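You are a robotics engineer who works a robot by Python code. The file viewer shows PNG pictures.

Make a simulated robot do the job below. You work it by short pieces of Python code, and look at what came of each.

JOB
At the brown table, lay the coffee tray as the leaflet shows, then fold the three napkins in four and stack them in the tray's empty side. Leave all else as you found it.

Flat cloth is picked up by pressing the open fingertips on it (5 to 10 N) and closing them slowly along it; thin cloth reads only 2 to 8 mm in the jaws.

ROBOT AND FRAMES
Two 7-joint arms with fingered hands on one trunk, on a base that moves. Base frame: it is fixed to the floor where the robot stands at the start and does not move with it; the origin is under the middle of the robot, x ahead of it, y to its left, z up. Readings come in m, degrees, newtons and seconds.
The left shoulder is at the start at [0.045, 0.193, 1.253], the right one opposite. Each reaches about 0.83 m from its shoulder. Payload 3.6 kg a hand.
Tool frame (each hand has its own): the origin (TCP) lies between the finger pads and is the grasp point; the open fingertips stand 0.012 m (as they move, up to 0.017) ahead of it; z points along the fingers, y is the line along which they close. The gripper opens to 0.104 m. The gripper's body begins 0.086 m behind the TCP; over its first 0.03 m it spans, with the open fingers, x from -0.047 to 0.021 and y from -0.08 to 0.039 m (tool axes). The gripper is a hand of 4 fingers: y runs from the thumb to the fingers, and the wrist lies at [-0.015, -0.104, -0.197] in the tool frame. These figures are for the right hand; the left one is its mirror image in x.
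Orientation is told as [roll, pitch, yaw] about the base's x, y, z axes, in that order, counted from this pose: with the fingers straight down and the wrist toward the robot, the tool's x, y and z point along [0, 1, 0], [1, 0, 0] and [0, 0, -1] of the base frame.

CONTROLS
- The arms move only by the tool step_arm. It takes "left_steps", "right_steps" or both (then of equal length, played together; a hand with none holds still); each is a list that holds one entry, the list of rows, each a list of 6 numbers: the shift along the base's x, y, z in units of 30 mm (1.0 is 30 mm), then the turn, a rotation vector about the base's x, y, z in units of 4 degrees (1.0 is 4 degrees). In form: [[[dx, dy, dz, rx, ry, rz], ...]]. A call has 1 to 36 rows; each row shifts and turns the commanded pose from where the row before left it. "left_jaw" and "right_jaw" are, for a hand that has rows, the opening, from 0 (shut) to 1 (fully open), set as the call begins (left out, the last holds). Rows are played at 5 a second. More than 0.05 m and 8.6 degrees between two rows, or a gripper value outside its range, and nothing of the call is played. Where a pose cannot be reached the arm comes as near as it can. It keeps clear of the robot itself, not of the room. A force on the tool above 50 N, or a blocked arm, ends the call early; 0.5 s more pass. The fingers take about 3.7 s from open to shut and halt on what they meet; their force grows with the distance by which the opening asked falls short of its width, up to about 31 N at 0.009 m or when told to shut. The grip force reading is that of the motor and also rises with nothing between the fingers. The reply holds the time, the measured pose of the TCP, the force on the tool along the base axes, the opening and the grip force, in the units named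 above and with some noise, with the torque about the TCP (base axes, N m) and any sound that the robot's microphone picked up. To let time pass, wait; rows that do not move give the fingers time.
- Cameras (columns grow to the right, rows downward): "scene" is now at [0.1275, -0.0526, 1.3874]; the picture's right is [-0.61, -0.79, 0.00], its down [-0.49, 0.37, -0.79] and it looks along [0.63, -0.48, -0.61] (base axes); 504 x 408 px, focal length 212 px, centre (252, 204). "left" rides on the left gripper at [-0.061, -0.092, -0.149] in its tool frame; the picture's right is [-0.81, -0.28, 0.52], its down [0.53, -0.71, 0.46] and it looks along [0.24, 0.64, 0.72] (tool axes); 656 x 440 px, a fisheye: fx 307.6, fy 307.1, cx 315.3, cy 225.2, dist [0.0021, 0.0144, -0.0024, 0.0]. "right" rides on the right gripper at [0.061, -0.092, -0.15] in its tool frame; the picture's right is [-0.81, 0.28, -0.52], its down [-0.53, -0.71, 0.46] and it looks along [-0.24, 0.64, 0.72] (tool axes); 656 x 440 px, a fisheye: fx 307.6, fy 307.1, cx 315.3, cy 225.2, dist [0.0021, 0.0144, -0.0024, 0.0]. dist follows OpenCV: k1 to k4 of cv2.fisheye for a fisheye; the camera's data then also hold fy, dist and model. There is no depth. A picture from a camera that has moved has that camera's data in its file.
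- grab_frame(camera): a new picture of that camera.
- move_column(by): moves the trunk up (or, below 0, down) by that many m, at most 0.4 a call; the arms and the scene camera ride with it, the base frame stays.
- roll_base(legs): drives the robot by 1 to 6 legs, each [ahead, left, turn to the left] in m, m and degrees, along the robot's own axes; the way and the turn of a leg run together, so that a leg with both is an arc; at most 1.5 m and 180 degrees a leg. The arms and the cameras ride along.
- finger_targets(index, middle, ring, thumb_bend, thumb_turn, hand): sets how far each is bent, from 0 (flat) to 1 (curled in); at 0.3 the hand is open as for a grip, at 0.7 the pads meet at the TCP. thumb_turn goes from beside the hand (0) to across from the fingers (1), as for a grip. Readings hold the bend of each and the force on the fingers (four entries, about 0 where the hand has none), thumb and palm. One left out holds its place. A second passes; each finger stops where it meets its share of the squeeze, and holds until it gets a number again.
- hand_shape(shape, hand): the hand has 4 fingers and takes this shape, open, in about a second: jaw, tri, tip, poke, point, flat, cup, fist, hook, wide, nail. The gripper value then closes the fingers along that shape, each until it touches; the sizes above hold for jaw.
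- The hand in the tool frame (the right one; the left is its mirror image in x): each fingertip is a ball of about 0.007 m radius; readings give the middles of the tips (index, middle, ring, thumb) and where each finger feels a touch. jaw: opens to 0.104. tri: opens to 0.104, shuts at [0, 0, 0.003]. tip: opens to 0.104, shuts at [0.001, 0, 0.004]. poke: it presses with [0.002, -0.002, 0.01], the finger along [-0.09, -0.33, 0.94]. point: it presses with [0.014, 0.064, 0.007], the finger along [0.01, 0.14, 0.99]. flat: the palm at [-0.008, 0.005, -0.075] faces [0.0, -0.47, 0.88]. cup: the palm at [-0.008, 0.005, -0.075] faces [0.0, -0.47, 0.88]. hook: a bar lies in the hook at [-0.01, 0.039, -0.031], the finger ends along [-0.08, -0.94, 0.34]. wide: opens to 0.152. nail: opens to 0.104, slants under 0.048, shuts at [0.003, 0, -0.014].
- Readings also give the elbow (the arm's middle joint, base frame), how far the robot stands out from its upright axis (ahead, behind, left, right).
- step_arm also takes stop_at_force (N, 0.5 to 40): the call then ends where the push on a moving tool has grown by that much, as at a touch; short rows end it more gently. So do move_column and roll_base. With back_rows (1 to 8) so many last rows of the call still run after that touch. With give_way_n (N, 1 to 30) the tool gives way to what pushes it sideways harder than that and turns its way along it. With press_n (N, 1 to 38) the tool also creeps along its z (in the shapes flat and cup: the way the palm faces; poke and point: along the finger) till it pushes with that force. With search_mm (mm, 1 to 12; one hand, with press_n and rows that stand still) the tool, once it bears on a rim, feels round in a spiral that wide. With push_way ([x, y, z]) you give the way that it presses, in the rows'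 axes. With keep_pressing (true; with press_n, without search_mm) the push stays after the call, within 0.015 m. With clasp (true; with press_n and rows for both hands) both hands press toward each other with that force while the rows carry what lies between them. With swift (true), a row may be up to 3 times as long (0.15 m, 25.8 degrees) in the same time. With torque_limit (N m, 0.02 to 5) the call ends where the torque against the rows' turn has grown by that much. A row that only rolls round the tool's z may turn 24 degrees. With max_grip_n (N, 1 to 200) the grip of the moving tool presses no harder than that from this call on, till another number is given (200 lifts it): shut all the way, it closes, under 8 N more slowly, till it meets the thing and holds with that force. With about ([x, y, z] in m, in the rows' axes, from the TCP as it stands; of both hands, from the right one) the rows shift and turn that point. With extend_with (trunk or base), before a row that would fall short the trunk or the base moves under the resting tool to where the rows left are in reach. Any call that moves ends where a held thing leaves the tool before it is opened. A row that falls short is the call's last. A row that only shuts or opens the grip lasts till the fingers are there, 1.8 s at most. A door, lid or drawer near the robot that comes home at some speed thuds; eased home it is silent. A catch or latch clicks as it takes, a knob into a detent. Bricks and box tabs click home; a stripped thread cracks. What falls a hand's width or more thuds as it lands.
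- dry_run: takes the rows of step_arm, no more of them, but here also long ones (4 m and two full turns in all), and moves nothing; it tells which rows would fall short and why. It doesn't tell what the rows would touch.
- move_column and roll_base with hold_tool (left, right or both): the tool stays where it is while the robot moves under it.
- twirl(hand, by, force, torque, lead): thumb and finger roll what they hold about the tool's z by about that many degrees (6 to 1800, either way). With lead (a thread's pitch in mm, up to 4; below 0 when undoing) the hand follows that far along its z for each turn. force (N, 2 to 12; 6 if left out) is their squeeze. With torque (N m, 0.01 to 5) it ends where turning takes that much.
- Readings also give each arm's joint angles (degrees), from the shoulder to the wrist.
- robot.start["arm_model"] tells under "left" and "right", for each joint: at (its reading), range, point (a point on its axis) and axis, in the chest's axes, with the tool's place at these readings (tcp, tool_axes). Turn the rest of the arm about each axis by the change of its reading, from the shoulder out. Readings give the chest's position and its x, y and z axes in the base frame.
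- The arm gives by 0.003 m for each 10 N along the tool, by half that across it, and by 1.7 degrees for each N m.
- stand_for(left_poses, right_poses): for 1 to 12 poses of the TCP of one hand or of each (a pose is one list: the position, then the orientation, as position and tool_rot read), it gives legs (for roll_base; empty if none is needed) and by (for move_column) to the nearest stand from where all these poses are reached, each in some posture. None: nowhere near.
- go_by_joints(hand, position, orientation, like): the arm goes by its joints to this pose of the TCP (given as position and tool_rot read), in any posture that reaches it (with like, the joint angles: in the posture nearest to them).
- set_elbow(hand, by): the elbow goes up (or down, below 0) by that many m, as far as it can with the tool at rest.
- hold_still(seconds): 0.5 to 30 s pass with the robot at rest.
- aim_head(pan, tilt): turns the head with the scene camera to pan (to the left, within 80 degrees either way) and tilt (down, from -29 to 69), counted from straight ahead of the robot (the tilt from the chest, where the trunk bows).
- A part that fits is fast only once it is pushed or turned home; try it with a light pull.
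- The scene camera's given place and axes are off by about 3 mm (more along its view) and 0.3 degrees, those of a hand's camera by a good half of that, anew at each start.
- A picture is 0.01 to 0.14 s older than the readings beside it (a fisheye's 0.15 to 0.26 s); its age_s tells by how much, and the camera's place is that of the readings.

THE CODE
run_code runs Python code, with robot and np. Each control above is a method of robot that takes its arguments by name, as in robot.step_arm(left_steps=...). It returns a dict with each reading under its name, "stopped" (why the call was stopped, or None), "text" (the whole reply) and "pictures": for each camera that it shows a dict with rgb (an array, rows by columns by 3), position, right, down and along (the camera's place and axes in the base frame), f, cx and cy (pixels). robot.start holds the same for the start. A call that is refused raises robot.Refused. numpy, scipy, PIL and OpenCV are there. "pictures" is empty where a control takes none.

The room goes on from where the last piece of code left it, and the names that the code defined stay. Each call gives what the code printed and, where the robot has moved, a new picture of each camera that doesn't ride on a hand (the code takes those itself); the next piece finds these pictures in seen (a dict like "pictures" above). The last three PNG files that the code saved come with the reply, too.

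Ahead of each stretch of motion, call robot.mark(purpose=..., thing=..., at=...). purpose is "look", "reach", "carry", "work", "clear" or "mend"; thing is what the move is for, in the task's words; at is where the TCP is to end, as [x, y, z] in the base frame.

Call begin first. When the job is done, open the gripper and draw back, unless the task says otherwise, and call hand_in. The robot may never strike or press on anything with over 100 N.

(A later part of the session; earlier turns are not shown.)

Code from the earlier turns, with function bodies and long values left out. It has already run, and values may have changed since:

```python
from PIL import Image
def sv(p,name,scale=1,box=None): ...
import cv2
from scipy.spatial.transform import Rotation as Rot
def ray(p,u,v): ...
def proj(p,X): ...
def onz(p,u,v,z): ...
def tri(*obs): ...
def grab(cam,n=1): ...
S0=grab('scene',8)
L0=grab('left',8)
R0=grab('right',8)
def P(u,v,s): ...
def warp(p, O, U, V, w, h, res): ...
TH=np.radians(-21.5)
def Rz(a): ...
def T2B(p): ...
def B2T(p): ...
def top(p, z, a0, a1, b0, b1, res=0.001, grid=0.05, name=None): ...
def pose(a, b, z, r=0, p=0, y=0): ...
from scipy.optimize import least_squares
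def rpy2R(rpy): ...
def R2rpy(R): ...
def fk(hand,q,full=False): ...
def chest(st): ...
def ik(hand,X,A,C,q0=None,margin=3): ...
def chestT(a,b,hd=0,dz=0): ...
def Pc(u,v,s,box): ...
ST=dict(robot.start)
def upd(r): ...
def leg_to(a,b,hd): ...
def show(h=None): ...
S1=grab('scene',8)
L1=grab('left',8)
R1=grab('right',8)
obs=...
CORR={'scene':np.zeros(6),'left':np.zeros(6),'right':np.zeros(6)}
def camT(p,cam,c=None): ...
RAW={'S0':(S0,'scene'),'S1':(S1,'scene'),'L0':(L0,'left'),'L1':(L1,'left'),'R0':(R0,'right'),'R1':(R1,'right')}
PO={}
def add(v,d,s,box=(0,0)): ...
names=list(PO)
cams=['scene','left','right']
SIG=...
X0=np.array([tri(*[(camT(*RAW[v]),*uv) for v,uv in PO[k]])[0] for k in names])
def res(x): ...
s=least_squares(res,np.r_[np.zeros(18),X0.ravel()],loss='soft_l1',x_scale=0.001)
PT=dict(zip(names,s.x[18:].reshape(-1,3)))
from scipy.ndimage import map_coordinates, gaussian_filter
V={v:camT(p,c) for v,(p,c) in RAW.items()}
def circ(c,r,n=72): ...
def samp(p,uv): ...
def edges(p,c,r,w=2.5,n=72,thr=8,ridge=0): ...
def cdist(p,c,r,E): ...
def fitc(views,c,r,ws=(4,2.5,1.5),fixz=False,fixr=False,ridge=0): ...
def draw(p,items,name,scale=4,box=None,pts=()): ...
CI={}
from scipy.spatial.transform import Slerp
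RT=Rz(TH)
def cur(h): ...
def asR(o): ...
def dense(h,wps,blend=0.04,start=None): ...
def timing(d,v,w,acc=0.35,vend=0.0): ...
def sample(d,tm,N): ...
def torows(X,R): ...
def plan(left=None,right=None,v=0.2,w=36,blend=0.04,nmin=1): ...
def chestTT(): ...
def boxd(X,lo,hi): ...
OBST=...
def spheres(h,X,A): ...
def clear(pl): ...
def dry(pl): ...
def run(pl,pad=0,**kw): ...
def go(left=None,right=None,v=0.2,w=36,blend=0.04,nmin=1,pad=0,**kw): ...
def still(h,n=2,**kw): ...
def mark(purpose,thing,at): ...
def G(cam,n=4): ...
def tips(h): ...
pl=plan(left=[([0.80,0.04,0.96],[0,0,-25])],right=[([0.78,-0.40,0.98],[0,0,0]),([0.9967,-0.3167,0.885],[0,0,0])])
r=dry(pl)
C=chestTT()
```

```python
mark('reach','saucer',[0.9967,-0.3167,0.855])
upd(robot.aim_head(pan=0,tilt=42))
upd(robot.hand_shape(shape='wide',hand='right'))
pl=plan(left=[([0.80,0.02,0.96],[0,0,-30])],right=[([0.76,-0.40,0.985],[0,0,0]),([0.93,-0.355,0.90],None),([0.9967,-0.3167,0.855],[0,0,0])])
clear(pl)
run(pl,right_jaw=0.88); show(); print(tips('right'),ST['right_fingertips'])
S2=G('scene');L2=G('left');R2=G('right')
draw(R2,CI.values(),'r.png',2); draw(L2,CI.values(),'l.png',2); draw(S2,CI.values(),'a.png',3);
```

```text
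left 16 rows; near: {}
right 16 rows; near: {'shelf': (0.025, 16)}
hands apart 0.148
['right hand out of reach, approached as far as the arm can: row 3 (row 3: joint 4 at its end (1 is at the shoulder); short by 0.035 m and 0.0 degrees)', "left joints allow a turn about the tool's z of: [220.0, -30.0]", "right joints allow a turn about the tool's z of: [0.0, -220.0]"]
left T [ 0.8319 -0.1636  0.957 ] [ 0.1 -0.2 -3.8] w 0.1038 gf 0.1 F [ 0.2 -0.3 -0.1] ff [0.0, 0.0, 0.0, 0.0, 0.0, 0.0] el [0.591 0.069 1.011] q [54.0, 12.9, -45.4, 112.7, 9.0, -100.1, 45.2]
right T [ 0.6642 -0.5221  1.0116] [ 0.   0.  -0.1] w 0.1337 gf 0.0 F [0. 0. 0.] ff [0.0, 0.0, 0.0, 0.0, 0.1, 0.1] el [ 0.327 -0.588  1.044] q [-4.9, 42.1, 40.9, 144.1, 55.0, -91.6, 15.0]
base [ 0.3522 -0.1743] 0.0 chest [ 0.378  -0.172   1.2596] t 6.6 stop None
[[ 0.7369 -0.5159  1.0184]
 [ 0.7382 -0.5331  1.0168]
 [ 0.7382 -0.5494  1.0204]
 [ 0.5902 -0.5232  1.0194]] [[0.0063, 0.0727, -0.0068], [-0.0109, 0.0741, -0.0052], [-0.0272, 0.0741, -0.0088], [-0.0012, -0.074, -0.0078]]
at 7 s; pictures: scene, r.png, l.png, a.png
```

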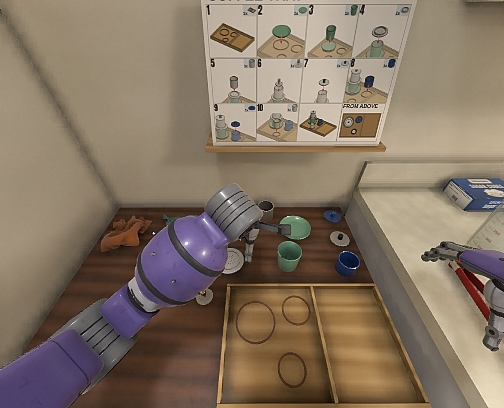

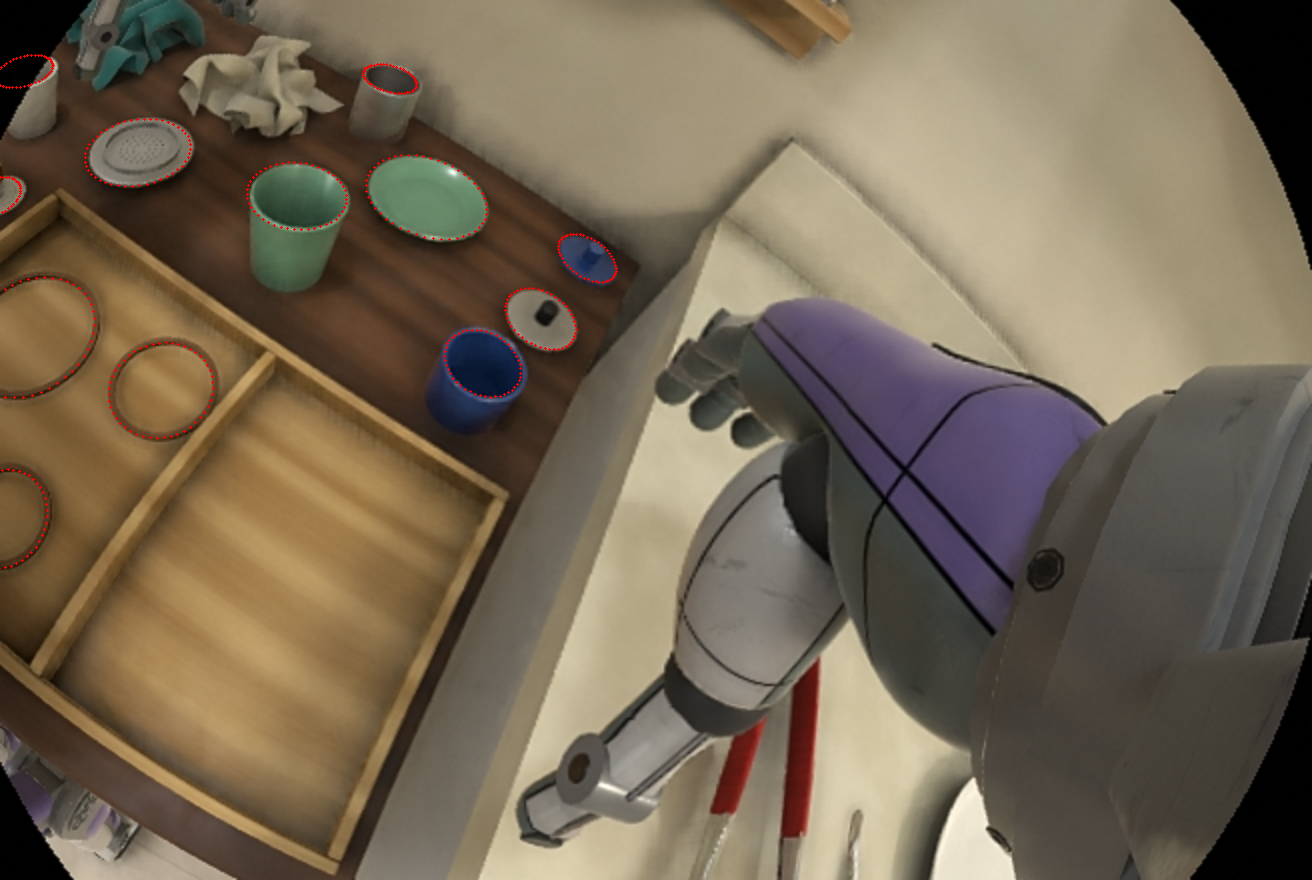

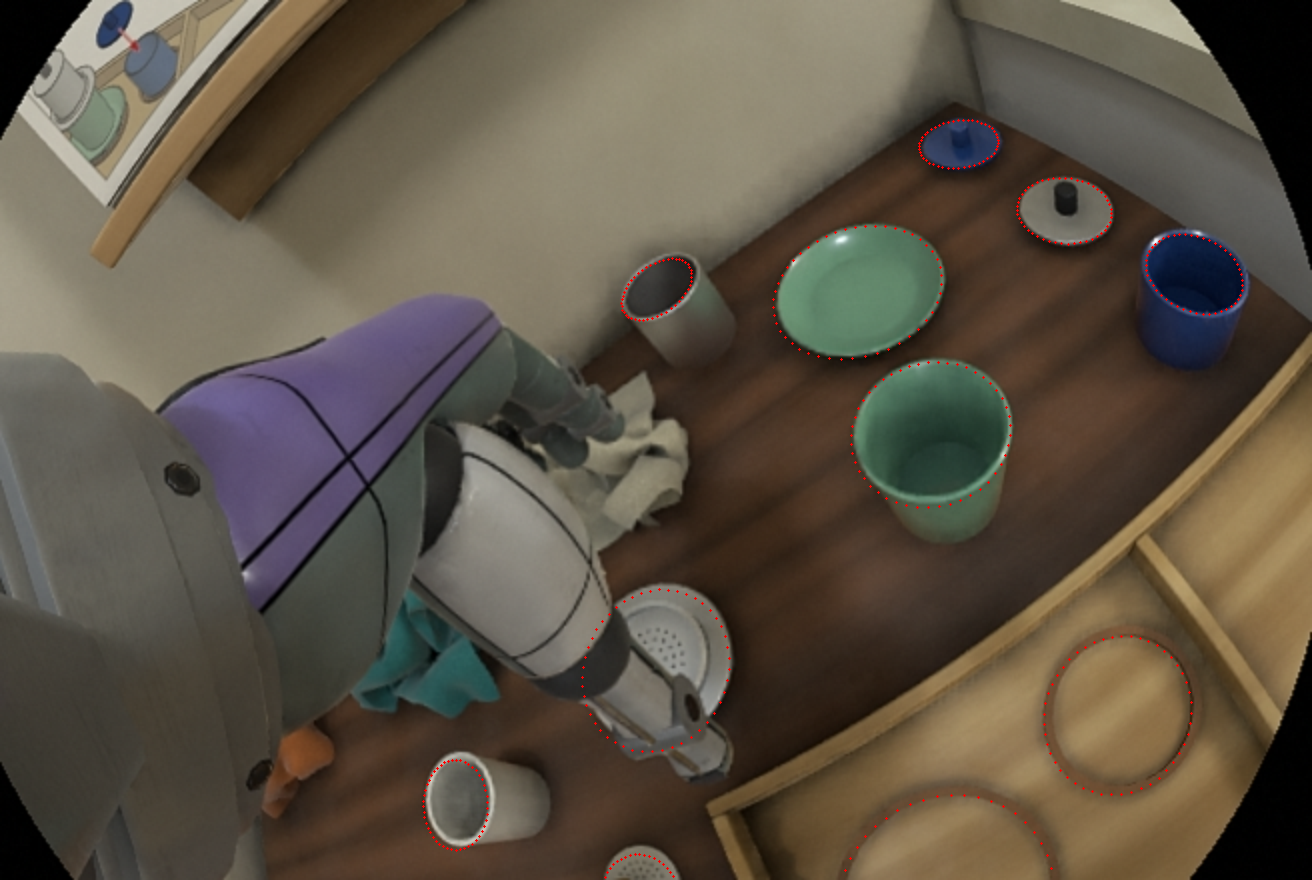

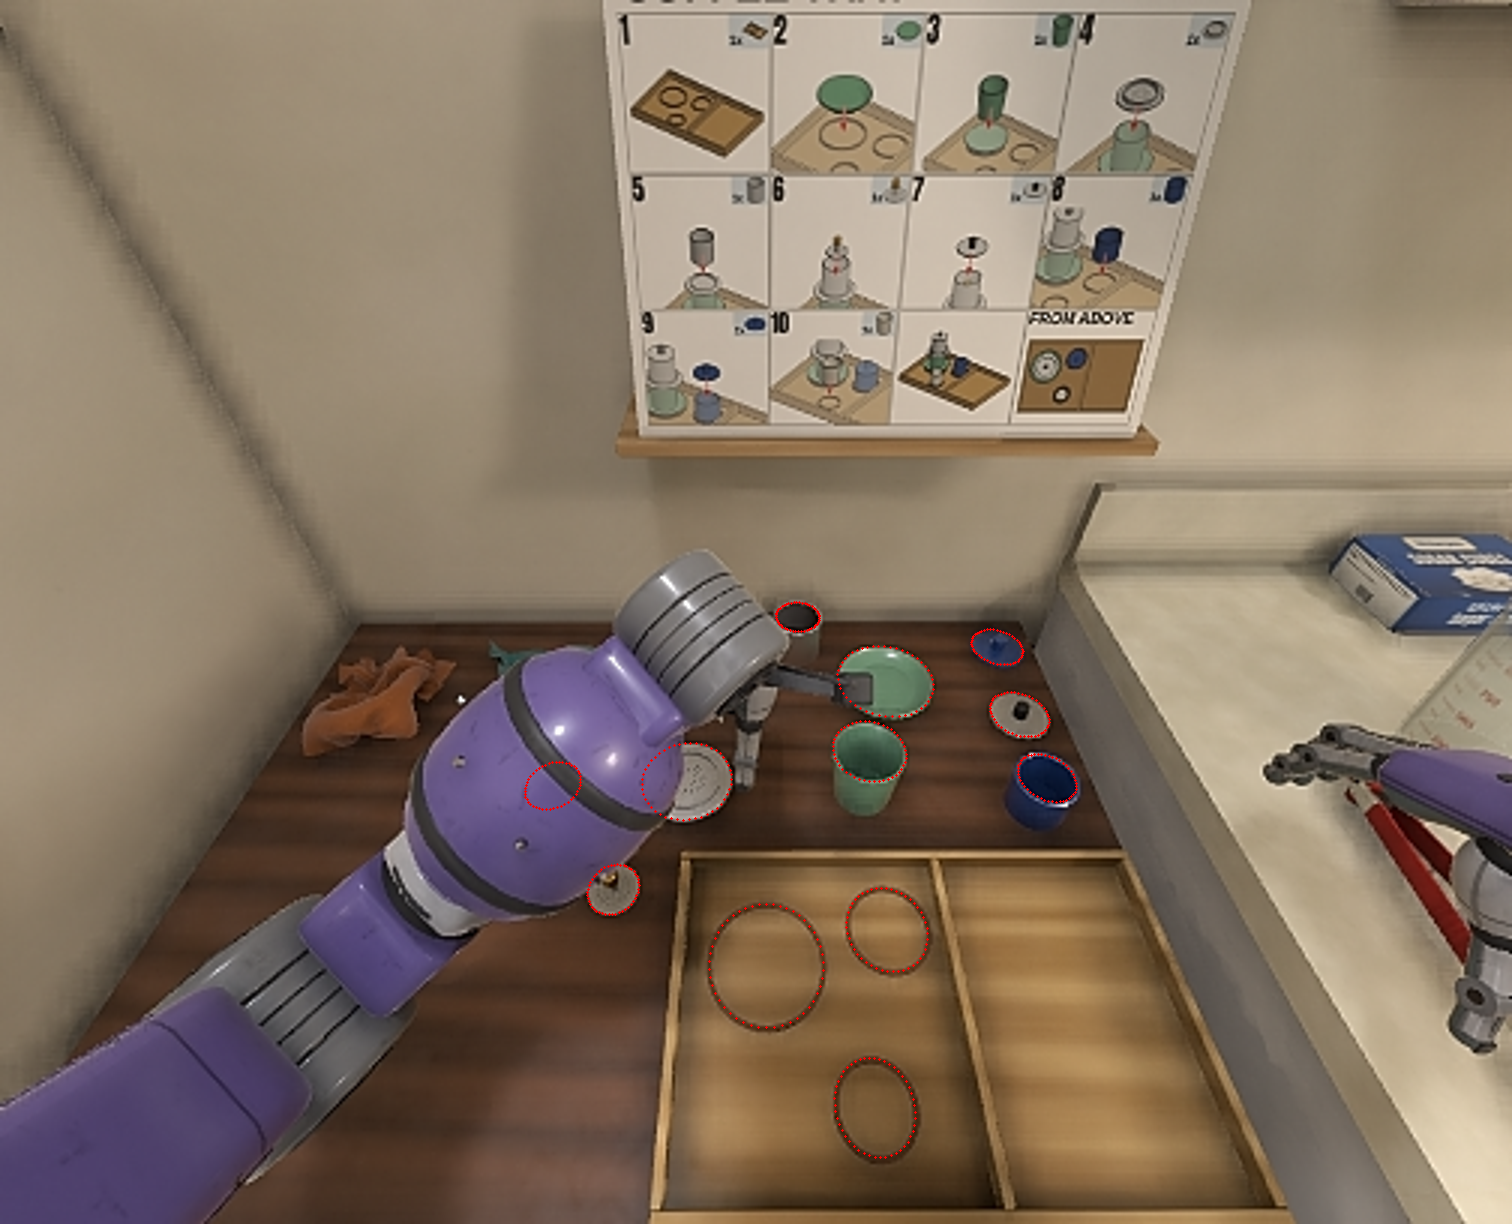

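```python
def ok(pl):
    rows={}
    for h,(X,R) in pl.items():
        idx=np.arange(len(X)) if len(X)<=37 else np.unique(np.linspace(0,len(X)-1,37).round().astype(int))
        rows[h+'_steps']=[torows(X[idx],R[idx]).tolist()]
    r=robot.dry_run(**rows); good='every row is in reach' in r['text']
    if not good: print(r['text'])
    return good
def go(left=None,right=None,v=0.2,w=36,blend=0.04,nmin=1,pad=0,chk=True,**kw):
    pl=plan(left,right,v,w,blend,nmin)
    if chk:
        clear(pl)
        if not ok(pl): raise RuntimeError('not in reach')
    return run(pl,pad,**kw)
def G(cam,n=4):
    robot.grab_frame(camera=cam); return camT(grab(cam,n),cam)
go(left=[([0.80,0.02,0.96],[0,0,-30])],right=[([0.78,-0.47,0.985],[0,0,0]),([0.93,-0.36,0.90],None),([0.9967,-0.3167,0.855],[0,0,0])])
show(); print(tips('right'),ST['right_fingertips'])
S2=G('scene');L2=G('left');R2=G('right')
draw(R2,CI.values(),'r.png',2); draw(L2,CI.values(),'l.png',2);
```

```text
left 14 rows; near: {}
right 14 rows; near: {'shelf': (0.025, 14)}
hands apart 0.196
["left joints allow a turn about the tool's z of: [200.0, -60.0]", "right joints allow a turn about the tool's z of: [70.0, -60.0]"]
left T [0.8005 0.0203 0.9599] [ -0.1   0.2 -29.8] w 0.1038 gf 0.0 F [-0.2 -0.1  0.1] ff [0.0, 0.0, 0.0, 0.1, 0.1, 0.0] el [0.498 0.245 1.059] q [39.3, 48.2, -21.4, 122.4, 50.6, -76.8, 10.8]
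right T [ 0.997  -0.3168  0.8543] [0.3 0.1 0.3] w 0.134 gf 0.1 F [ 0.1  0.2 -0.2] ff [0.0, 0.0, 0.1, 0.0, 0.1, 0.0] el [ 0.617 -0.421  1.038] q [60.3, 13.0, -30.0, 65.4, 15.5, -63.1, 22.6]
base [ 0.3522 -0.1743] 0.0 chest [ 0.3781 -0.1722  1.2595] t 9.8 stop None
[[ 1.0696 -0.3101  0.861 ]
 [ 1.0711 -0.3273  0.8593]
 [ 1.0712 -0.3436  0.8628]
 [ 0.923  -0.3184  0.8622]] [[0.0063, 0.0727, -0.0068], [-0.0109, 0.0741, -0.0052], [-0.0272, 0.0741, -0.0088], [-0.0012, -0.074, -0.0078]]
at 10 s; pictures: scene, r.png, l.png
```

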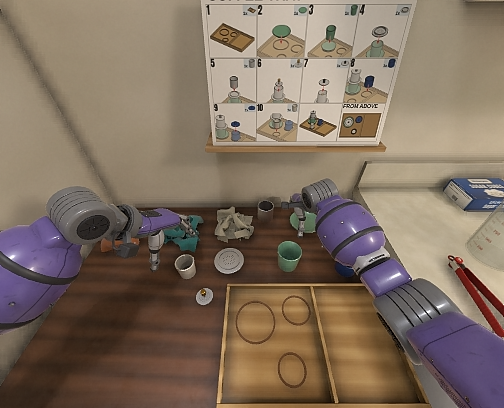

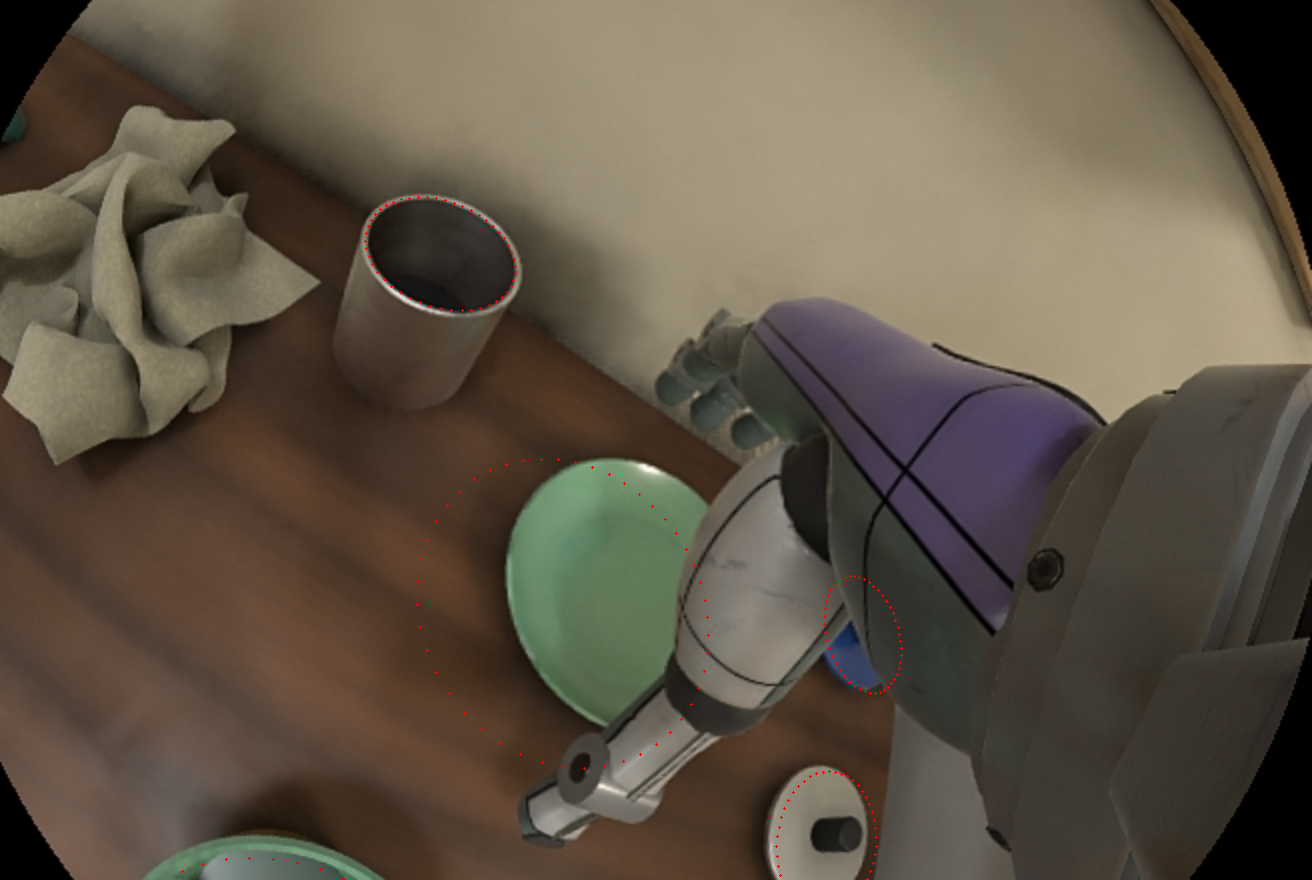

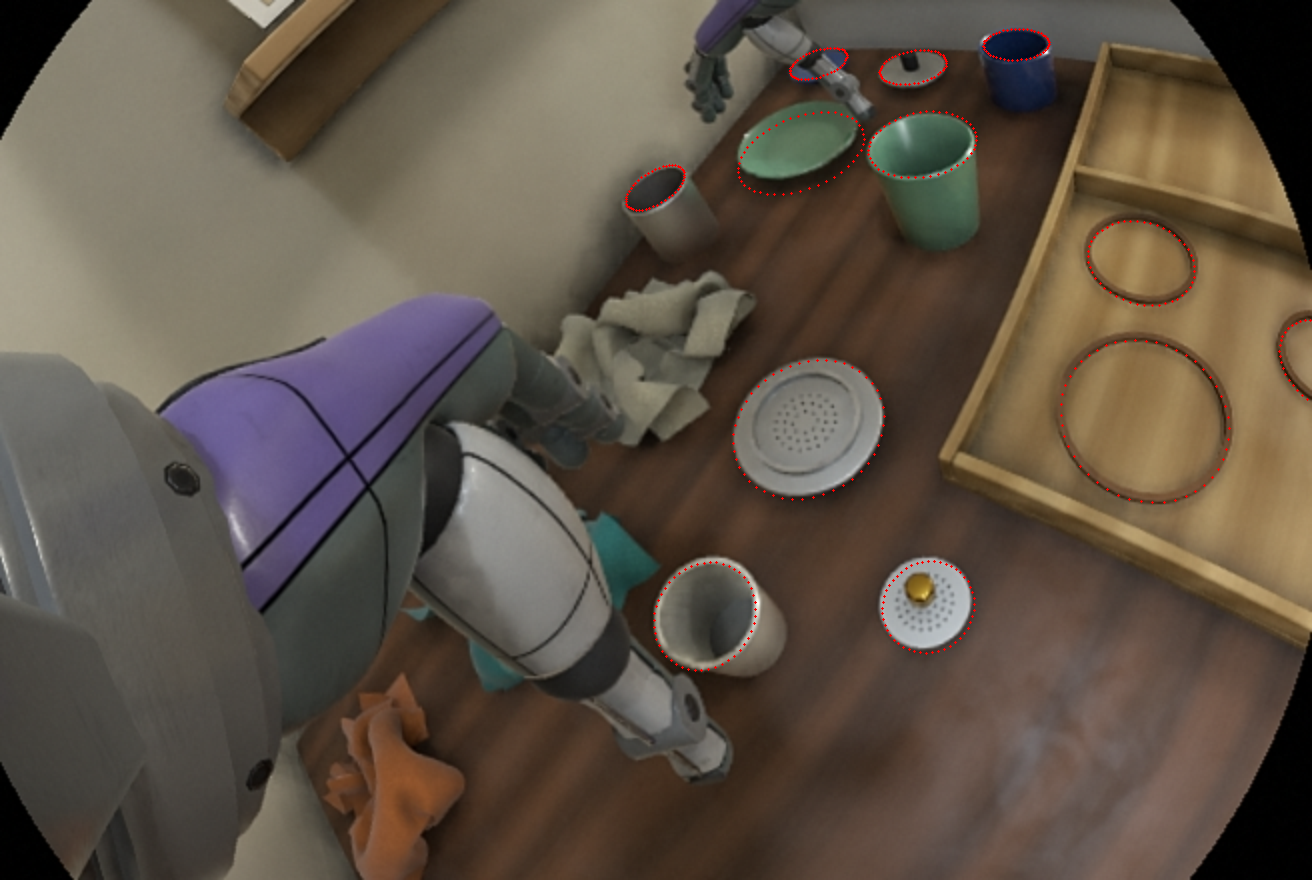

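```python
S2=G('scene');L2=G('left');R2=G('right')
print(R2['position'],R2['age_s'],cur('right'))
draw(R2,CI.values(),'r.png',2); draw(L2,CI.values(),'l.png',5,(290,0,560,150)); draw(S2,CI.values(),'a.png',8,(230,170,380,290));
```

```text
[ 0.9064 -0.2561  1.0039] 0.18 (array([ 0.997 , -0.3168,  0.8543]), array([[-0.0052,  1.    , -0.0018],
       [ 1.    ,  0.0052,  0.0052],
       [ 0.0052, -0.0017, -1.    ]]))
at 10 s; pictures: r.png, l.png, a.png
```

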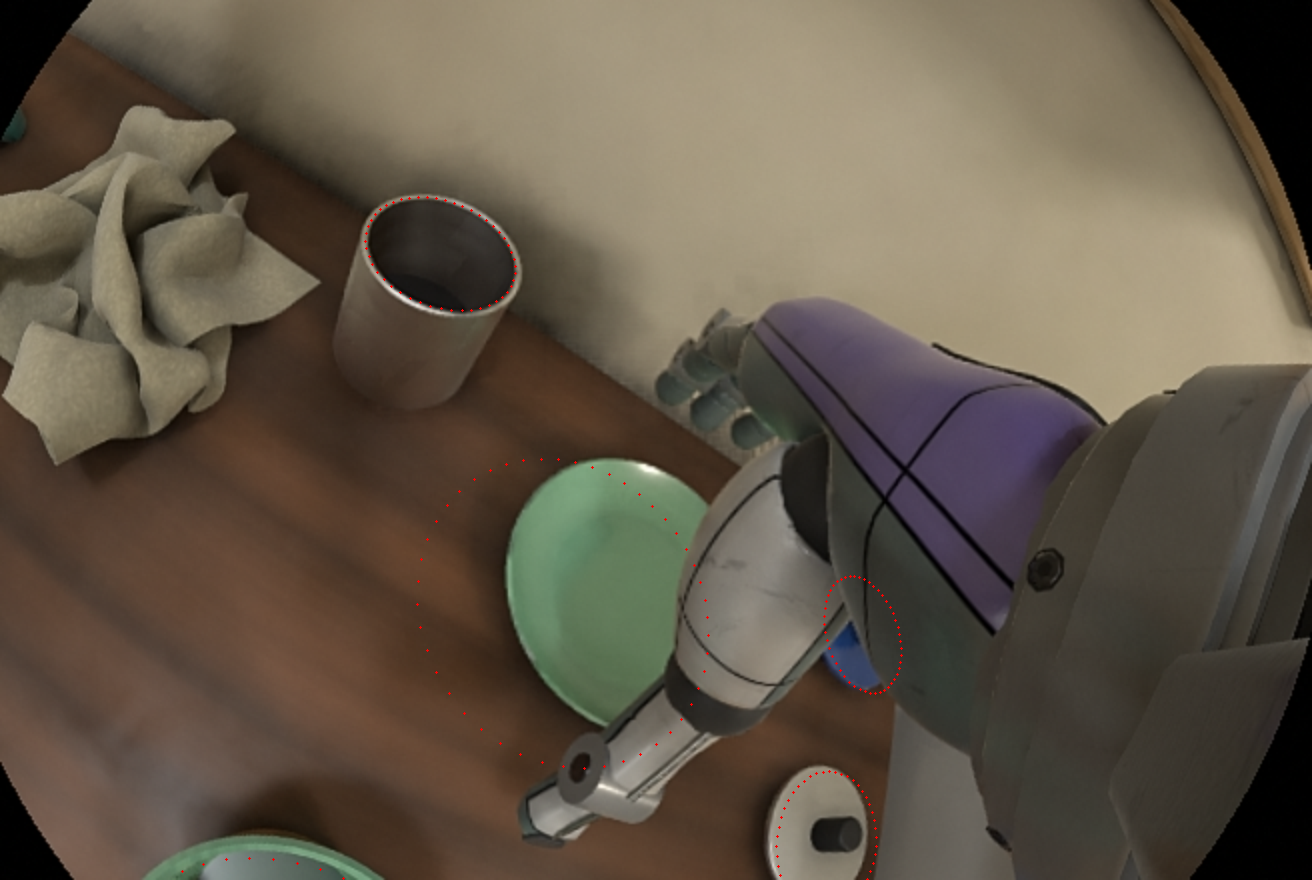

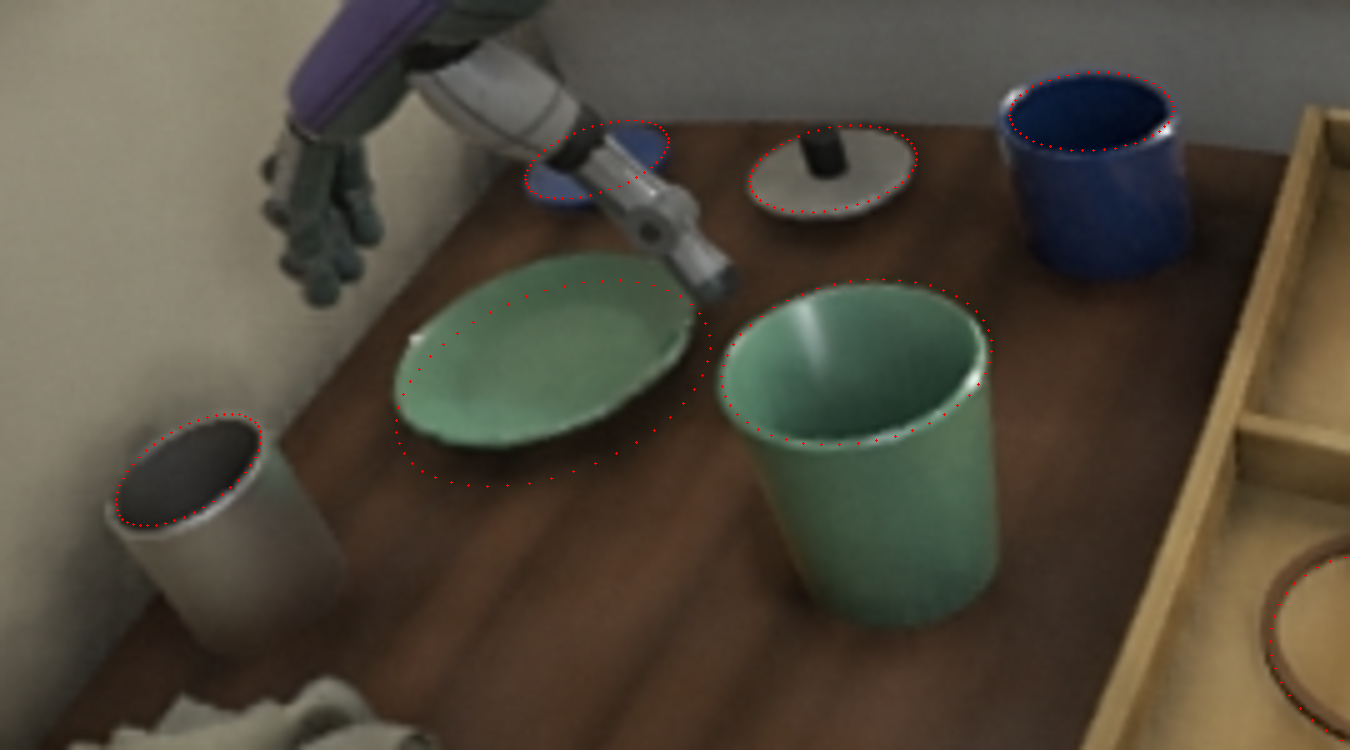

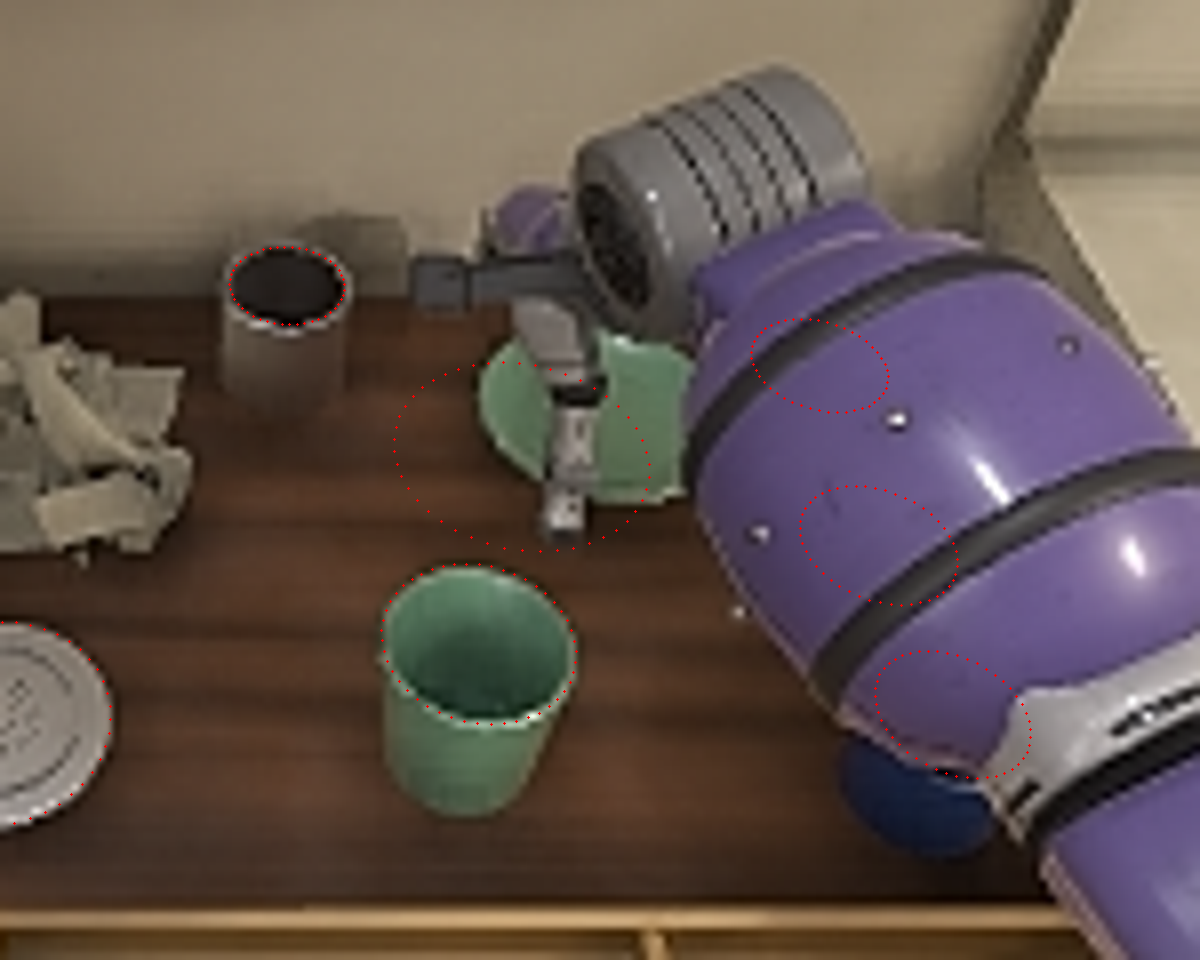

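```python
print(onz(R2,*P(507,570,2),0.8216),onz(R2,*P(610,459,2),0.8216),onz(R2,*P(600,722,2),0.8216))
x,e=fitc([R2,L2],[1.025,-0.355,0.8216],0.0558,ws=(14,8,4,2),fixr=True,fixz=True); print(x,e)
x,e=fitc([R2,L2],x[:3],0.0558,ws=(3,2)); print(x,e)
CI['saucer2']=x
for k in ['lid','cup','chamber']:
    print(k,CI[k],*fitc([R2],CI[k][:3],CI[k][3],ws=(11,6,3),fixr=True,fixz=True),*fitc([L2],CI[k][:3],CI[k][3],fixr=True,fixz=True))
for k in ['plate','press','white']:
    print(k,CI[k],*fitc([L2],CI[k][:3],CI[k][3],fixr=True,fixz=True))
draw(R2,CI.values(),'r.png',2,pts=tips('right')); draw(L2,CI.values(),'l.png',5,(290,0,560,150),pts=tips('right'));
```

```text
[ 0.9946 -0.2913  0.8216] [ 1.059  -0.3095  0.8216] [ 0.9618 -0.3404  0.8216]
[ 1.01   -0.3376  0.8216  0.0558] 0.32172298880711225
[ 1.0127 -0.3409  0.8189  0.0565] 0.27731524994757495
lid [ 0.951  -0.4648  0.8148  0.032 ] [ 0.9518 -0.4588  0.8148  0.032 ] 0.3981441793532618 [ 0.9506 -0.4614  0.8148  0.032 ] 0.19419587816928113
cup [ 0.8566 -0.276   0.876   0.0347] [ 0.8582 -0.2757  0.876   0.0347] 0.23283234712667078 [ 0.857  -0.2739  0.876   0.0347] 0.10632024386856542
chamber [ 1.0569 -0.2161  0.8667  0.026 ] [ 1.0566 -0.2168  0.8667  0.026 ] 0.1996918730513808 [ 1.0559 -0.2139  0.8667  0.026 ] 0.25010253256432063
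plate [ 0.8644 -0.0954  0.8135  0.0461] [ 0.8658 -0.097   0.8135  0.0461] 0.2931191376063107
press [ 0.7523 -0.0374  0.8082  0.023 ] [ 0.755  -0.0386  0.8082  0.023 ] 0.1071096272471193
white [0.8272 0.0246 0.8606 0.0257] [0.8292 0.0228 0.8606 0.0257] 0.4470866135220293
at 10 s; pictures: r.png, l.png
```

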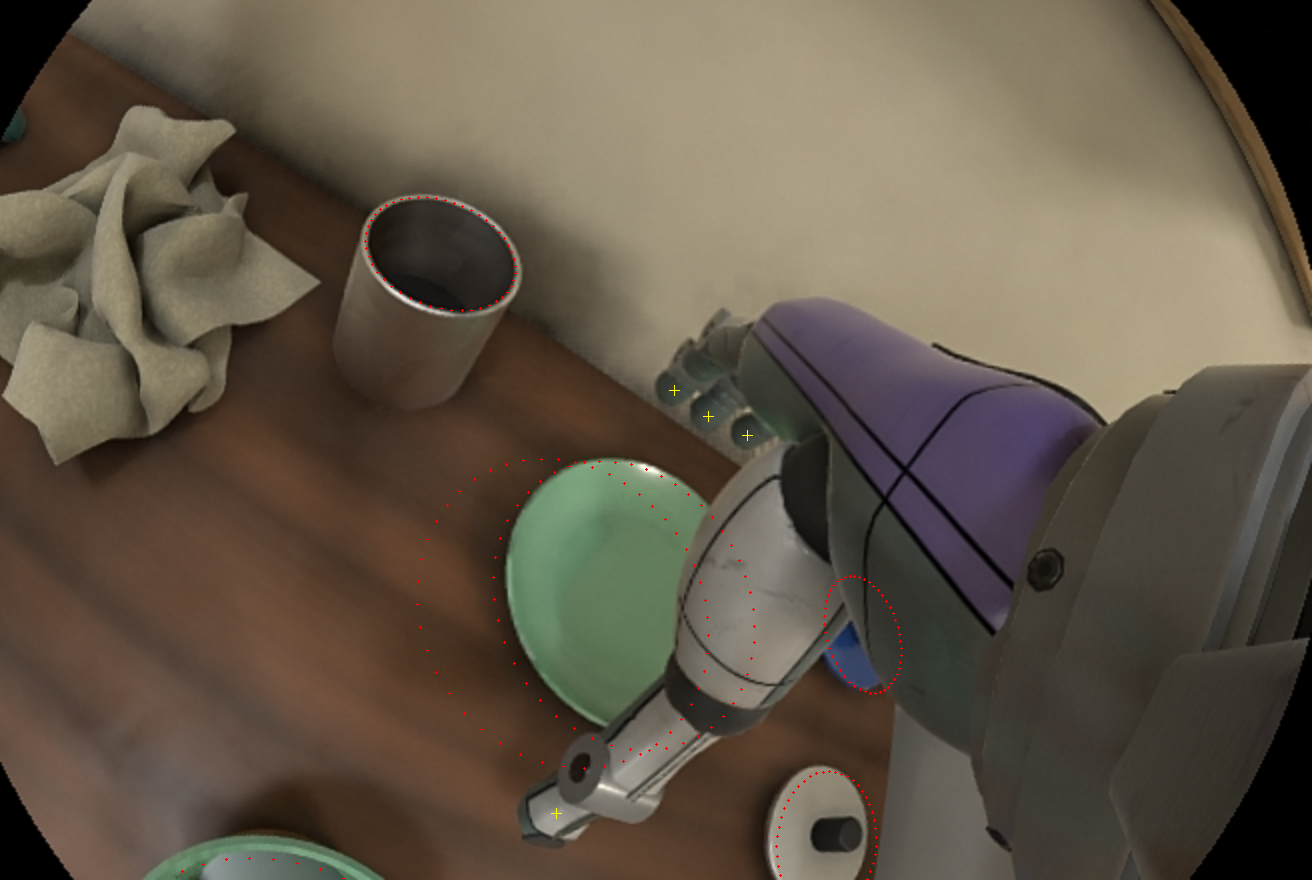

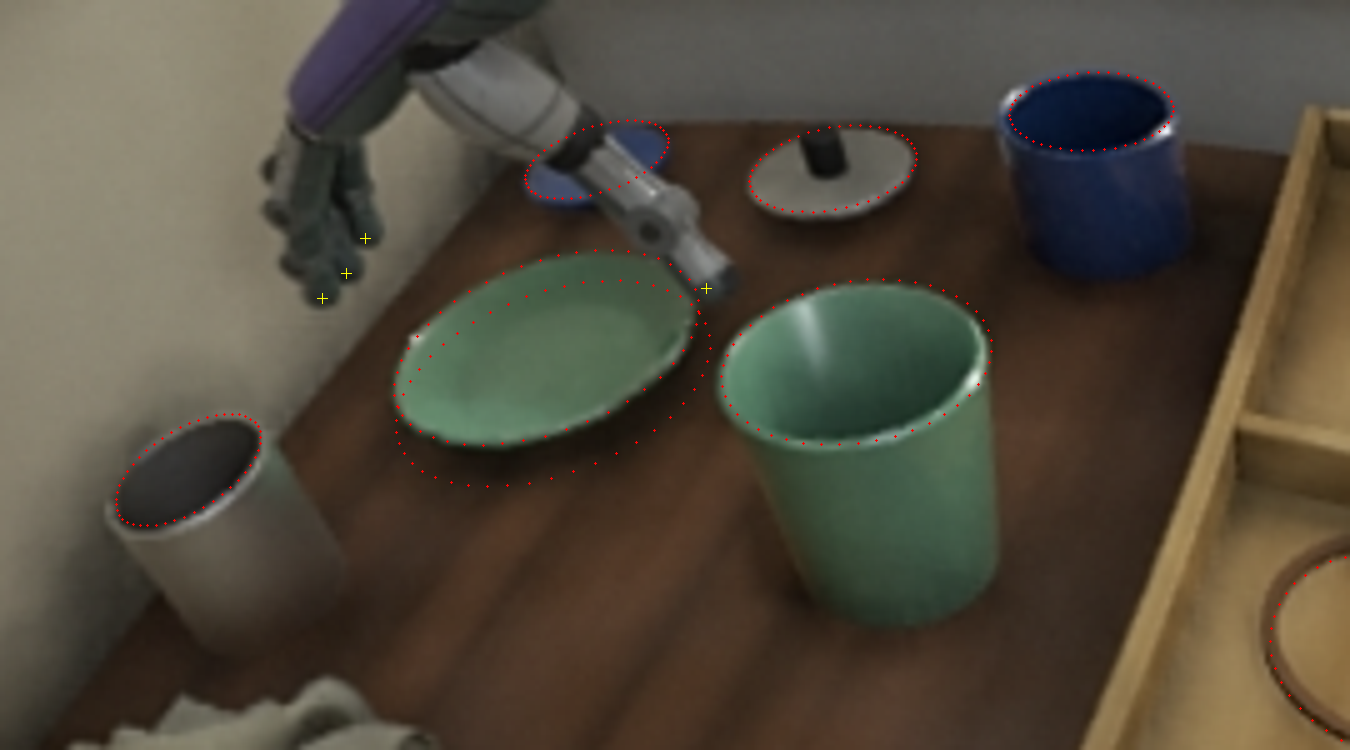

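```python
RAW.update({'S2':(S2['raw'],'scene'),'L2':(L2['raw'],'left'),'R2':(R2['raw'],'right')})
V={v:camT(p,c) for v,(p,c) in RAW.items()}
CI['saucer2']=np.array([1.013,-0.345,0.8216,0.0558])
EO=[]
def addE(k,vs,ws=(5,3,1.5)):
    for v in vs.split():
        x,e=fitc([V[v]],CI[k][:3],CI[k][3],ws=ws,fixr=True,fixz=True)
        x,e=fitc([V[v]],x[:3],x[3],ws=(1.5,),fixz=True)
        E=edges(V[v],x[:3],x[3],1.5,thr=15); d=cdist(V[v],x[:3],x[3],E); E=E[np.abs(d)<0.6]
        EO.append((k,v,E)); print(k,v,len(E),x,round(e,2))
addE('saucer','L1 R1 S1'); addE('saucer2','R2 L2'); addE('lid','L1 R1 S1 L2'); addE('lid','R2',(7,4,2)); addE('blid','L1 R1 S1')
addE('plate','L0 R0 R1 L2 S2'); addE('press','L0 R0 L2 S2'); addE('chamber','L1 R1 R2 L2')
```

```text
saucer L1 72 [ 0.9967 -0.3187  0.8216  0.0557] 0.17
saucer R1 72 [ 0.9965 -0.3185  0.8216  0.0559] 0.15
saucer S1 63 [ 0.9966 -0.3193  0.8216  0.0562] 0.15
saucer2 R2 36 [ 1.0151 -0.3419  0.8216  0.0549] 0.25
saucer2 L2 62 [ 1.01   -0.3371  0.8216  0.0555] 0.24
lid L1 72 [ 0.9512 -0.4648  0.8148  0.032 ] 0.11
lid R1 67 [ 0.9499 -0.4644  0.8148  0.0321] 0.21
lid S1 68 [ 0.9511 -0.465   0.8148  0.0322] 0.08
lid L2 65 [ 0.9507 -0.4614  0.8148  0.0318] 0.17
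lid R2 49 [ 0.953  -0.4585  0.8148  0.0309] 0.14
blid L1 70 [ 1.0578 -0.4689  0.8157  0.031 ] 0.19
blid R1 71 [ 1.0573 -0.4688  0.8157  0.0311] 0.17
blid S1 72 [ 1.0575 -0.4692  0.8157  0.0307] 0.14
plate L0 72 [ 0.8634 -0.0956  0.8135  0.0462] 0.15
plate R0 72 [ 0.8637 -0.0955  0.8135  0.0462] 0.22
plate R1 72 [ 0.8658 -0.0944  0.8135  0.0462] 0.15
plate L2 72 [ 0.8658 -0.0969  0.8135  0.0457] 0.13
plate S2 72 [ 0.8637 -0.0956  0.8135  0.0461] 0.09
press L0 65 [ 0.7523 -0.0375  0.8082  0.023 ] 0.11
press R0 66 [ 0.7523 -0.0375  0.8082  0.023 ] 0.1
press L2 72 [ 0.7549 -0.0386  0.8082  0.0229] 0.1
press S2 72 [ 0.7526 -0.0376  0.8082  0.0233] 0.1
chamber L1 72 [ 1.0567 -0.2159  0.8667  0.0261] 0.15
chamber R1 72 [ 1.0575 -0.216   0.8667  0.0258] 0.14
chamber R2 72 [ 1.0565 -0.2167  0.8667  0.0258] 0.12
chamber L2 70 [ 1.0557 -0.2138  0.8667  0.0256] 0.22
at 10 s; pictures: none, as the robot has not moved
```

```python
def BA(usepts=True):
    ck=sorted({k for k,_,_ in EO}); vs=list(RAW); pk=[k for k in PO if k in('trayFL','div','tabFR','cup','bowl','ring1','ring2','ring3','white','lidk','brass')] if usepts else []
    n1=18; n2=n1+6*len(vs); n3=n2+4*len(ck)
    x0=np.r_[np.concatenate([CORR[c] for c in cams]),np.zeros(6*len(vs)),np.concatenate([CI[k] for k in ck]),np.concatenate([PT[k] for k in pk])]
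    sv_=np.array([.0005]*3+[.001]*3)
    def f(x):
        cc={c:x[6*i:6*i+6] for i,c in enumerate(cams)}
        VV={v:camT(RAW[v][0],RAW[v][1],cc[RAW[v][1]]+x[n1+6*i:n1+6*i+6]) for i,v in enumerate(vs)}
        out=[cc[c]/SIG[c] for c in cams]+[(x[n1:n2].reshape(-1,6)/sv_).ravel()]
        for k,v,E in EO:
            c=x[n2+4*ck.index(k):][:4]; out.append(cdist(VV[v],c[:3],c[3],E[::3])/0.3*np.sqrt(5/len(E[::3])))
        for i,k in enumerate(pk):
            for v,uv in PO[k]: out.append((proj(VV[v],x[n3+3*i:][:3])-uv)/0.8)
        a=x[n2+4*ck.index('saucer'):][:4]; b=x[n2+4*ck.index('saucer2'):][:4]; out.append((a[2:]-b[2:])/0.0002)
        return np.concatenate(out)
    x=x0
    for it in range(4):
        r0=f(x); J=np.stack([(f(x+1e-5*e)-r0)/1e-5 for e in np.eye(len(x))],1); x=x-np.linalg.lstsq(J,r0,rcond=None)[0]
    r0=f(x); print('chi2',r0@r0,len(r0)); sd=np.sqrt(np.diag(np.linalg.inv(J.T@J)))
    for i,c in enumerate(cams): CORR[c]=x[6*i:6*i+6]; print(c,CORR[c])
    for i,v in enumerate(vs): print(v,x[n1+6*i:][:6])
    for i,k in enumerate(ck): CI[k]=x[n2+4*i:][:4].copy(); print(k,CI[k],sd[n2+4*i:][:4])
    for i,k in enumerate(pk): PT[k]=x[n3+3*i:][:3].copy(); print(k,PT[k])
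BA()
V={v:camT(p,c) for v,(p,c) in RAW.items()}
draw(V['R2'],CI.values(),'r.png',2,pts=tips('right')); draw(V['L2'],CI.values(),'l.png',3,(290,0,656,360),pts=tips('right'));
```

```text
chi2 157.69864098915193 747
scene [-0.0003  0.0006 -0.0026 -0.0022 -0.0049 -0.0028]
left [ 0.0021  0.0003 -0.0007  0.0006 -0.0006 -0.0016]
right [ 0.0017 -0.0004 -0.0002 -0.0047  0.0048 -0.0019]
S0 [-0.      0.      0.     -0.0001 -0.0001  0.    ]
S1 [-0.0001  0.0001 -0.0001 -0.0004 -0.0005 -0.0001]
L0 [-0.0001 -0.0002 -0.0001  0.0003  0.     -0.0002]
L1 [ 0.0005 -0.      0.0006 -0.0004  0.0001  0.0005]
R0 [-0.     -0.0004 -0.      0.0008 -0.0001  0.0001]
R1 [ 0.0003  0.0001  0.0003 -0.0007  0.0007  0.0007]
S2 [ 0.0001 -0.0001  0.0001  0.0003  0.0004 -0.0001]
L2 [-0.      0.0003 -0.0006  0.0002 -0.0002 -0.0006]
R2 [ 0.      0.0002 -0.0002 -0.0009  0.0002 -0.0011]
blid [ 1.0608 -0.4723  0.8106  0.0313] [0.0013 0.001  0.0015 0.0002]
chamber [ 1.0595 -0.2172  0.8631  0.0264] [0.0011 0.0008 0.0013 0.0001]
lid [ 0.9525 -0.4676  0.8104  0.0322] [0.0009 0.0009 0.0013 0.0001]
plate [ 0.8654 -0.0976  0.8116  0.0461] [0.0009 0.0008 0.0013 0.0001]
press [ 0.7542 -0.0391  0.8059  0.0231] [0.0009 0.0008 0.0013 0.0001]
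saucer [ 1.0017 -0.3207  0.8144  0.0568] [0.0011 0.0008 0.0014 0.0002]
saucer2 [ 1.0182 -0.347   0.8142  0.0569] [0.001  0.0009 0.0014 0.0002]
cup [ 0.8557 -0.2773  0.8719]
lidk [ 0.9519 -0.4678  0.8292]
bowl [ 0.8426 -0.4505  0.8488]
ring2 [ 0.7168 -0.283   0.8099]
trayFL [ 0.7769 -0.1023  0.8299]
div [ 0.7694 -0.3312  0.8286]
tabFR [ 1.1185 -0.5203  0.8012]
white [0.8259 0.0218 0.8576]
ring1 [ 0.687  -0.1758  0.8121]
ring3 [ 0.5922 -0.2565  0.8121]
brass [ 0.7522 -0.0396  0.8348]
at 10 s; pictures: r.png, l.png
```

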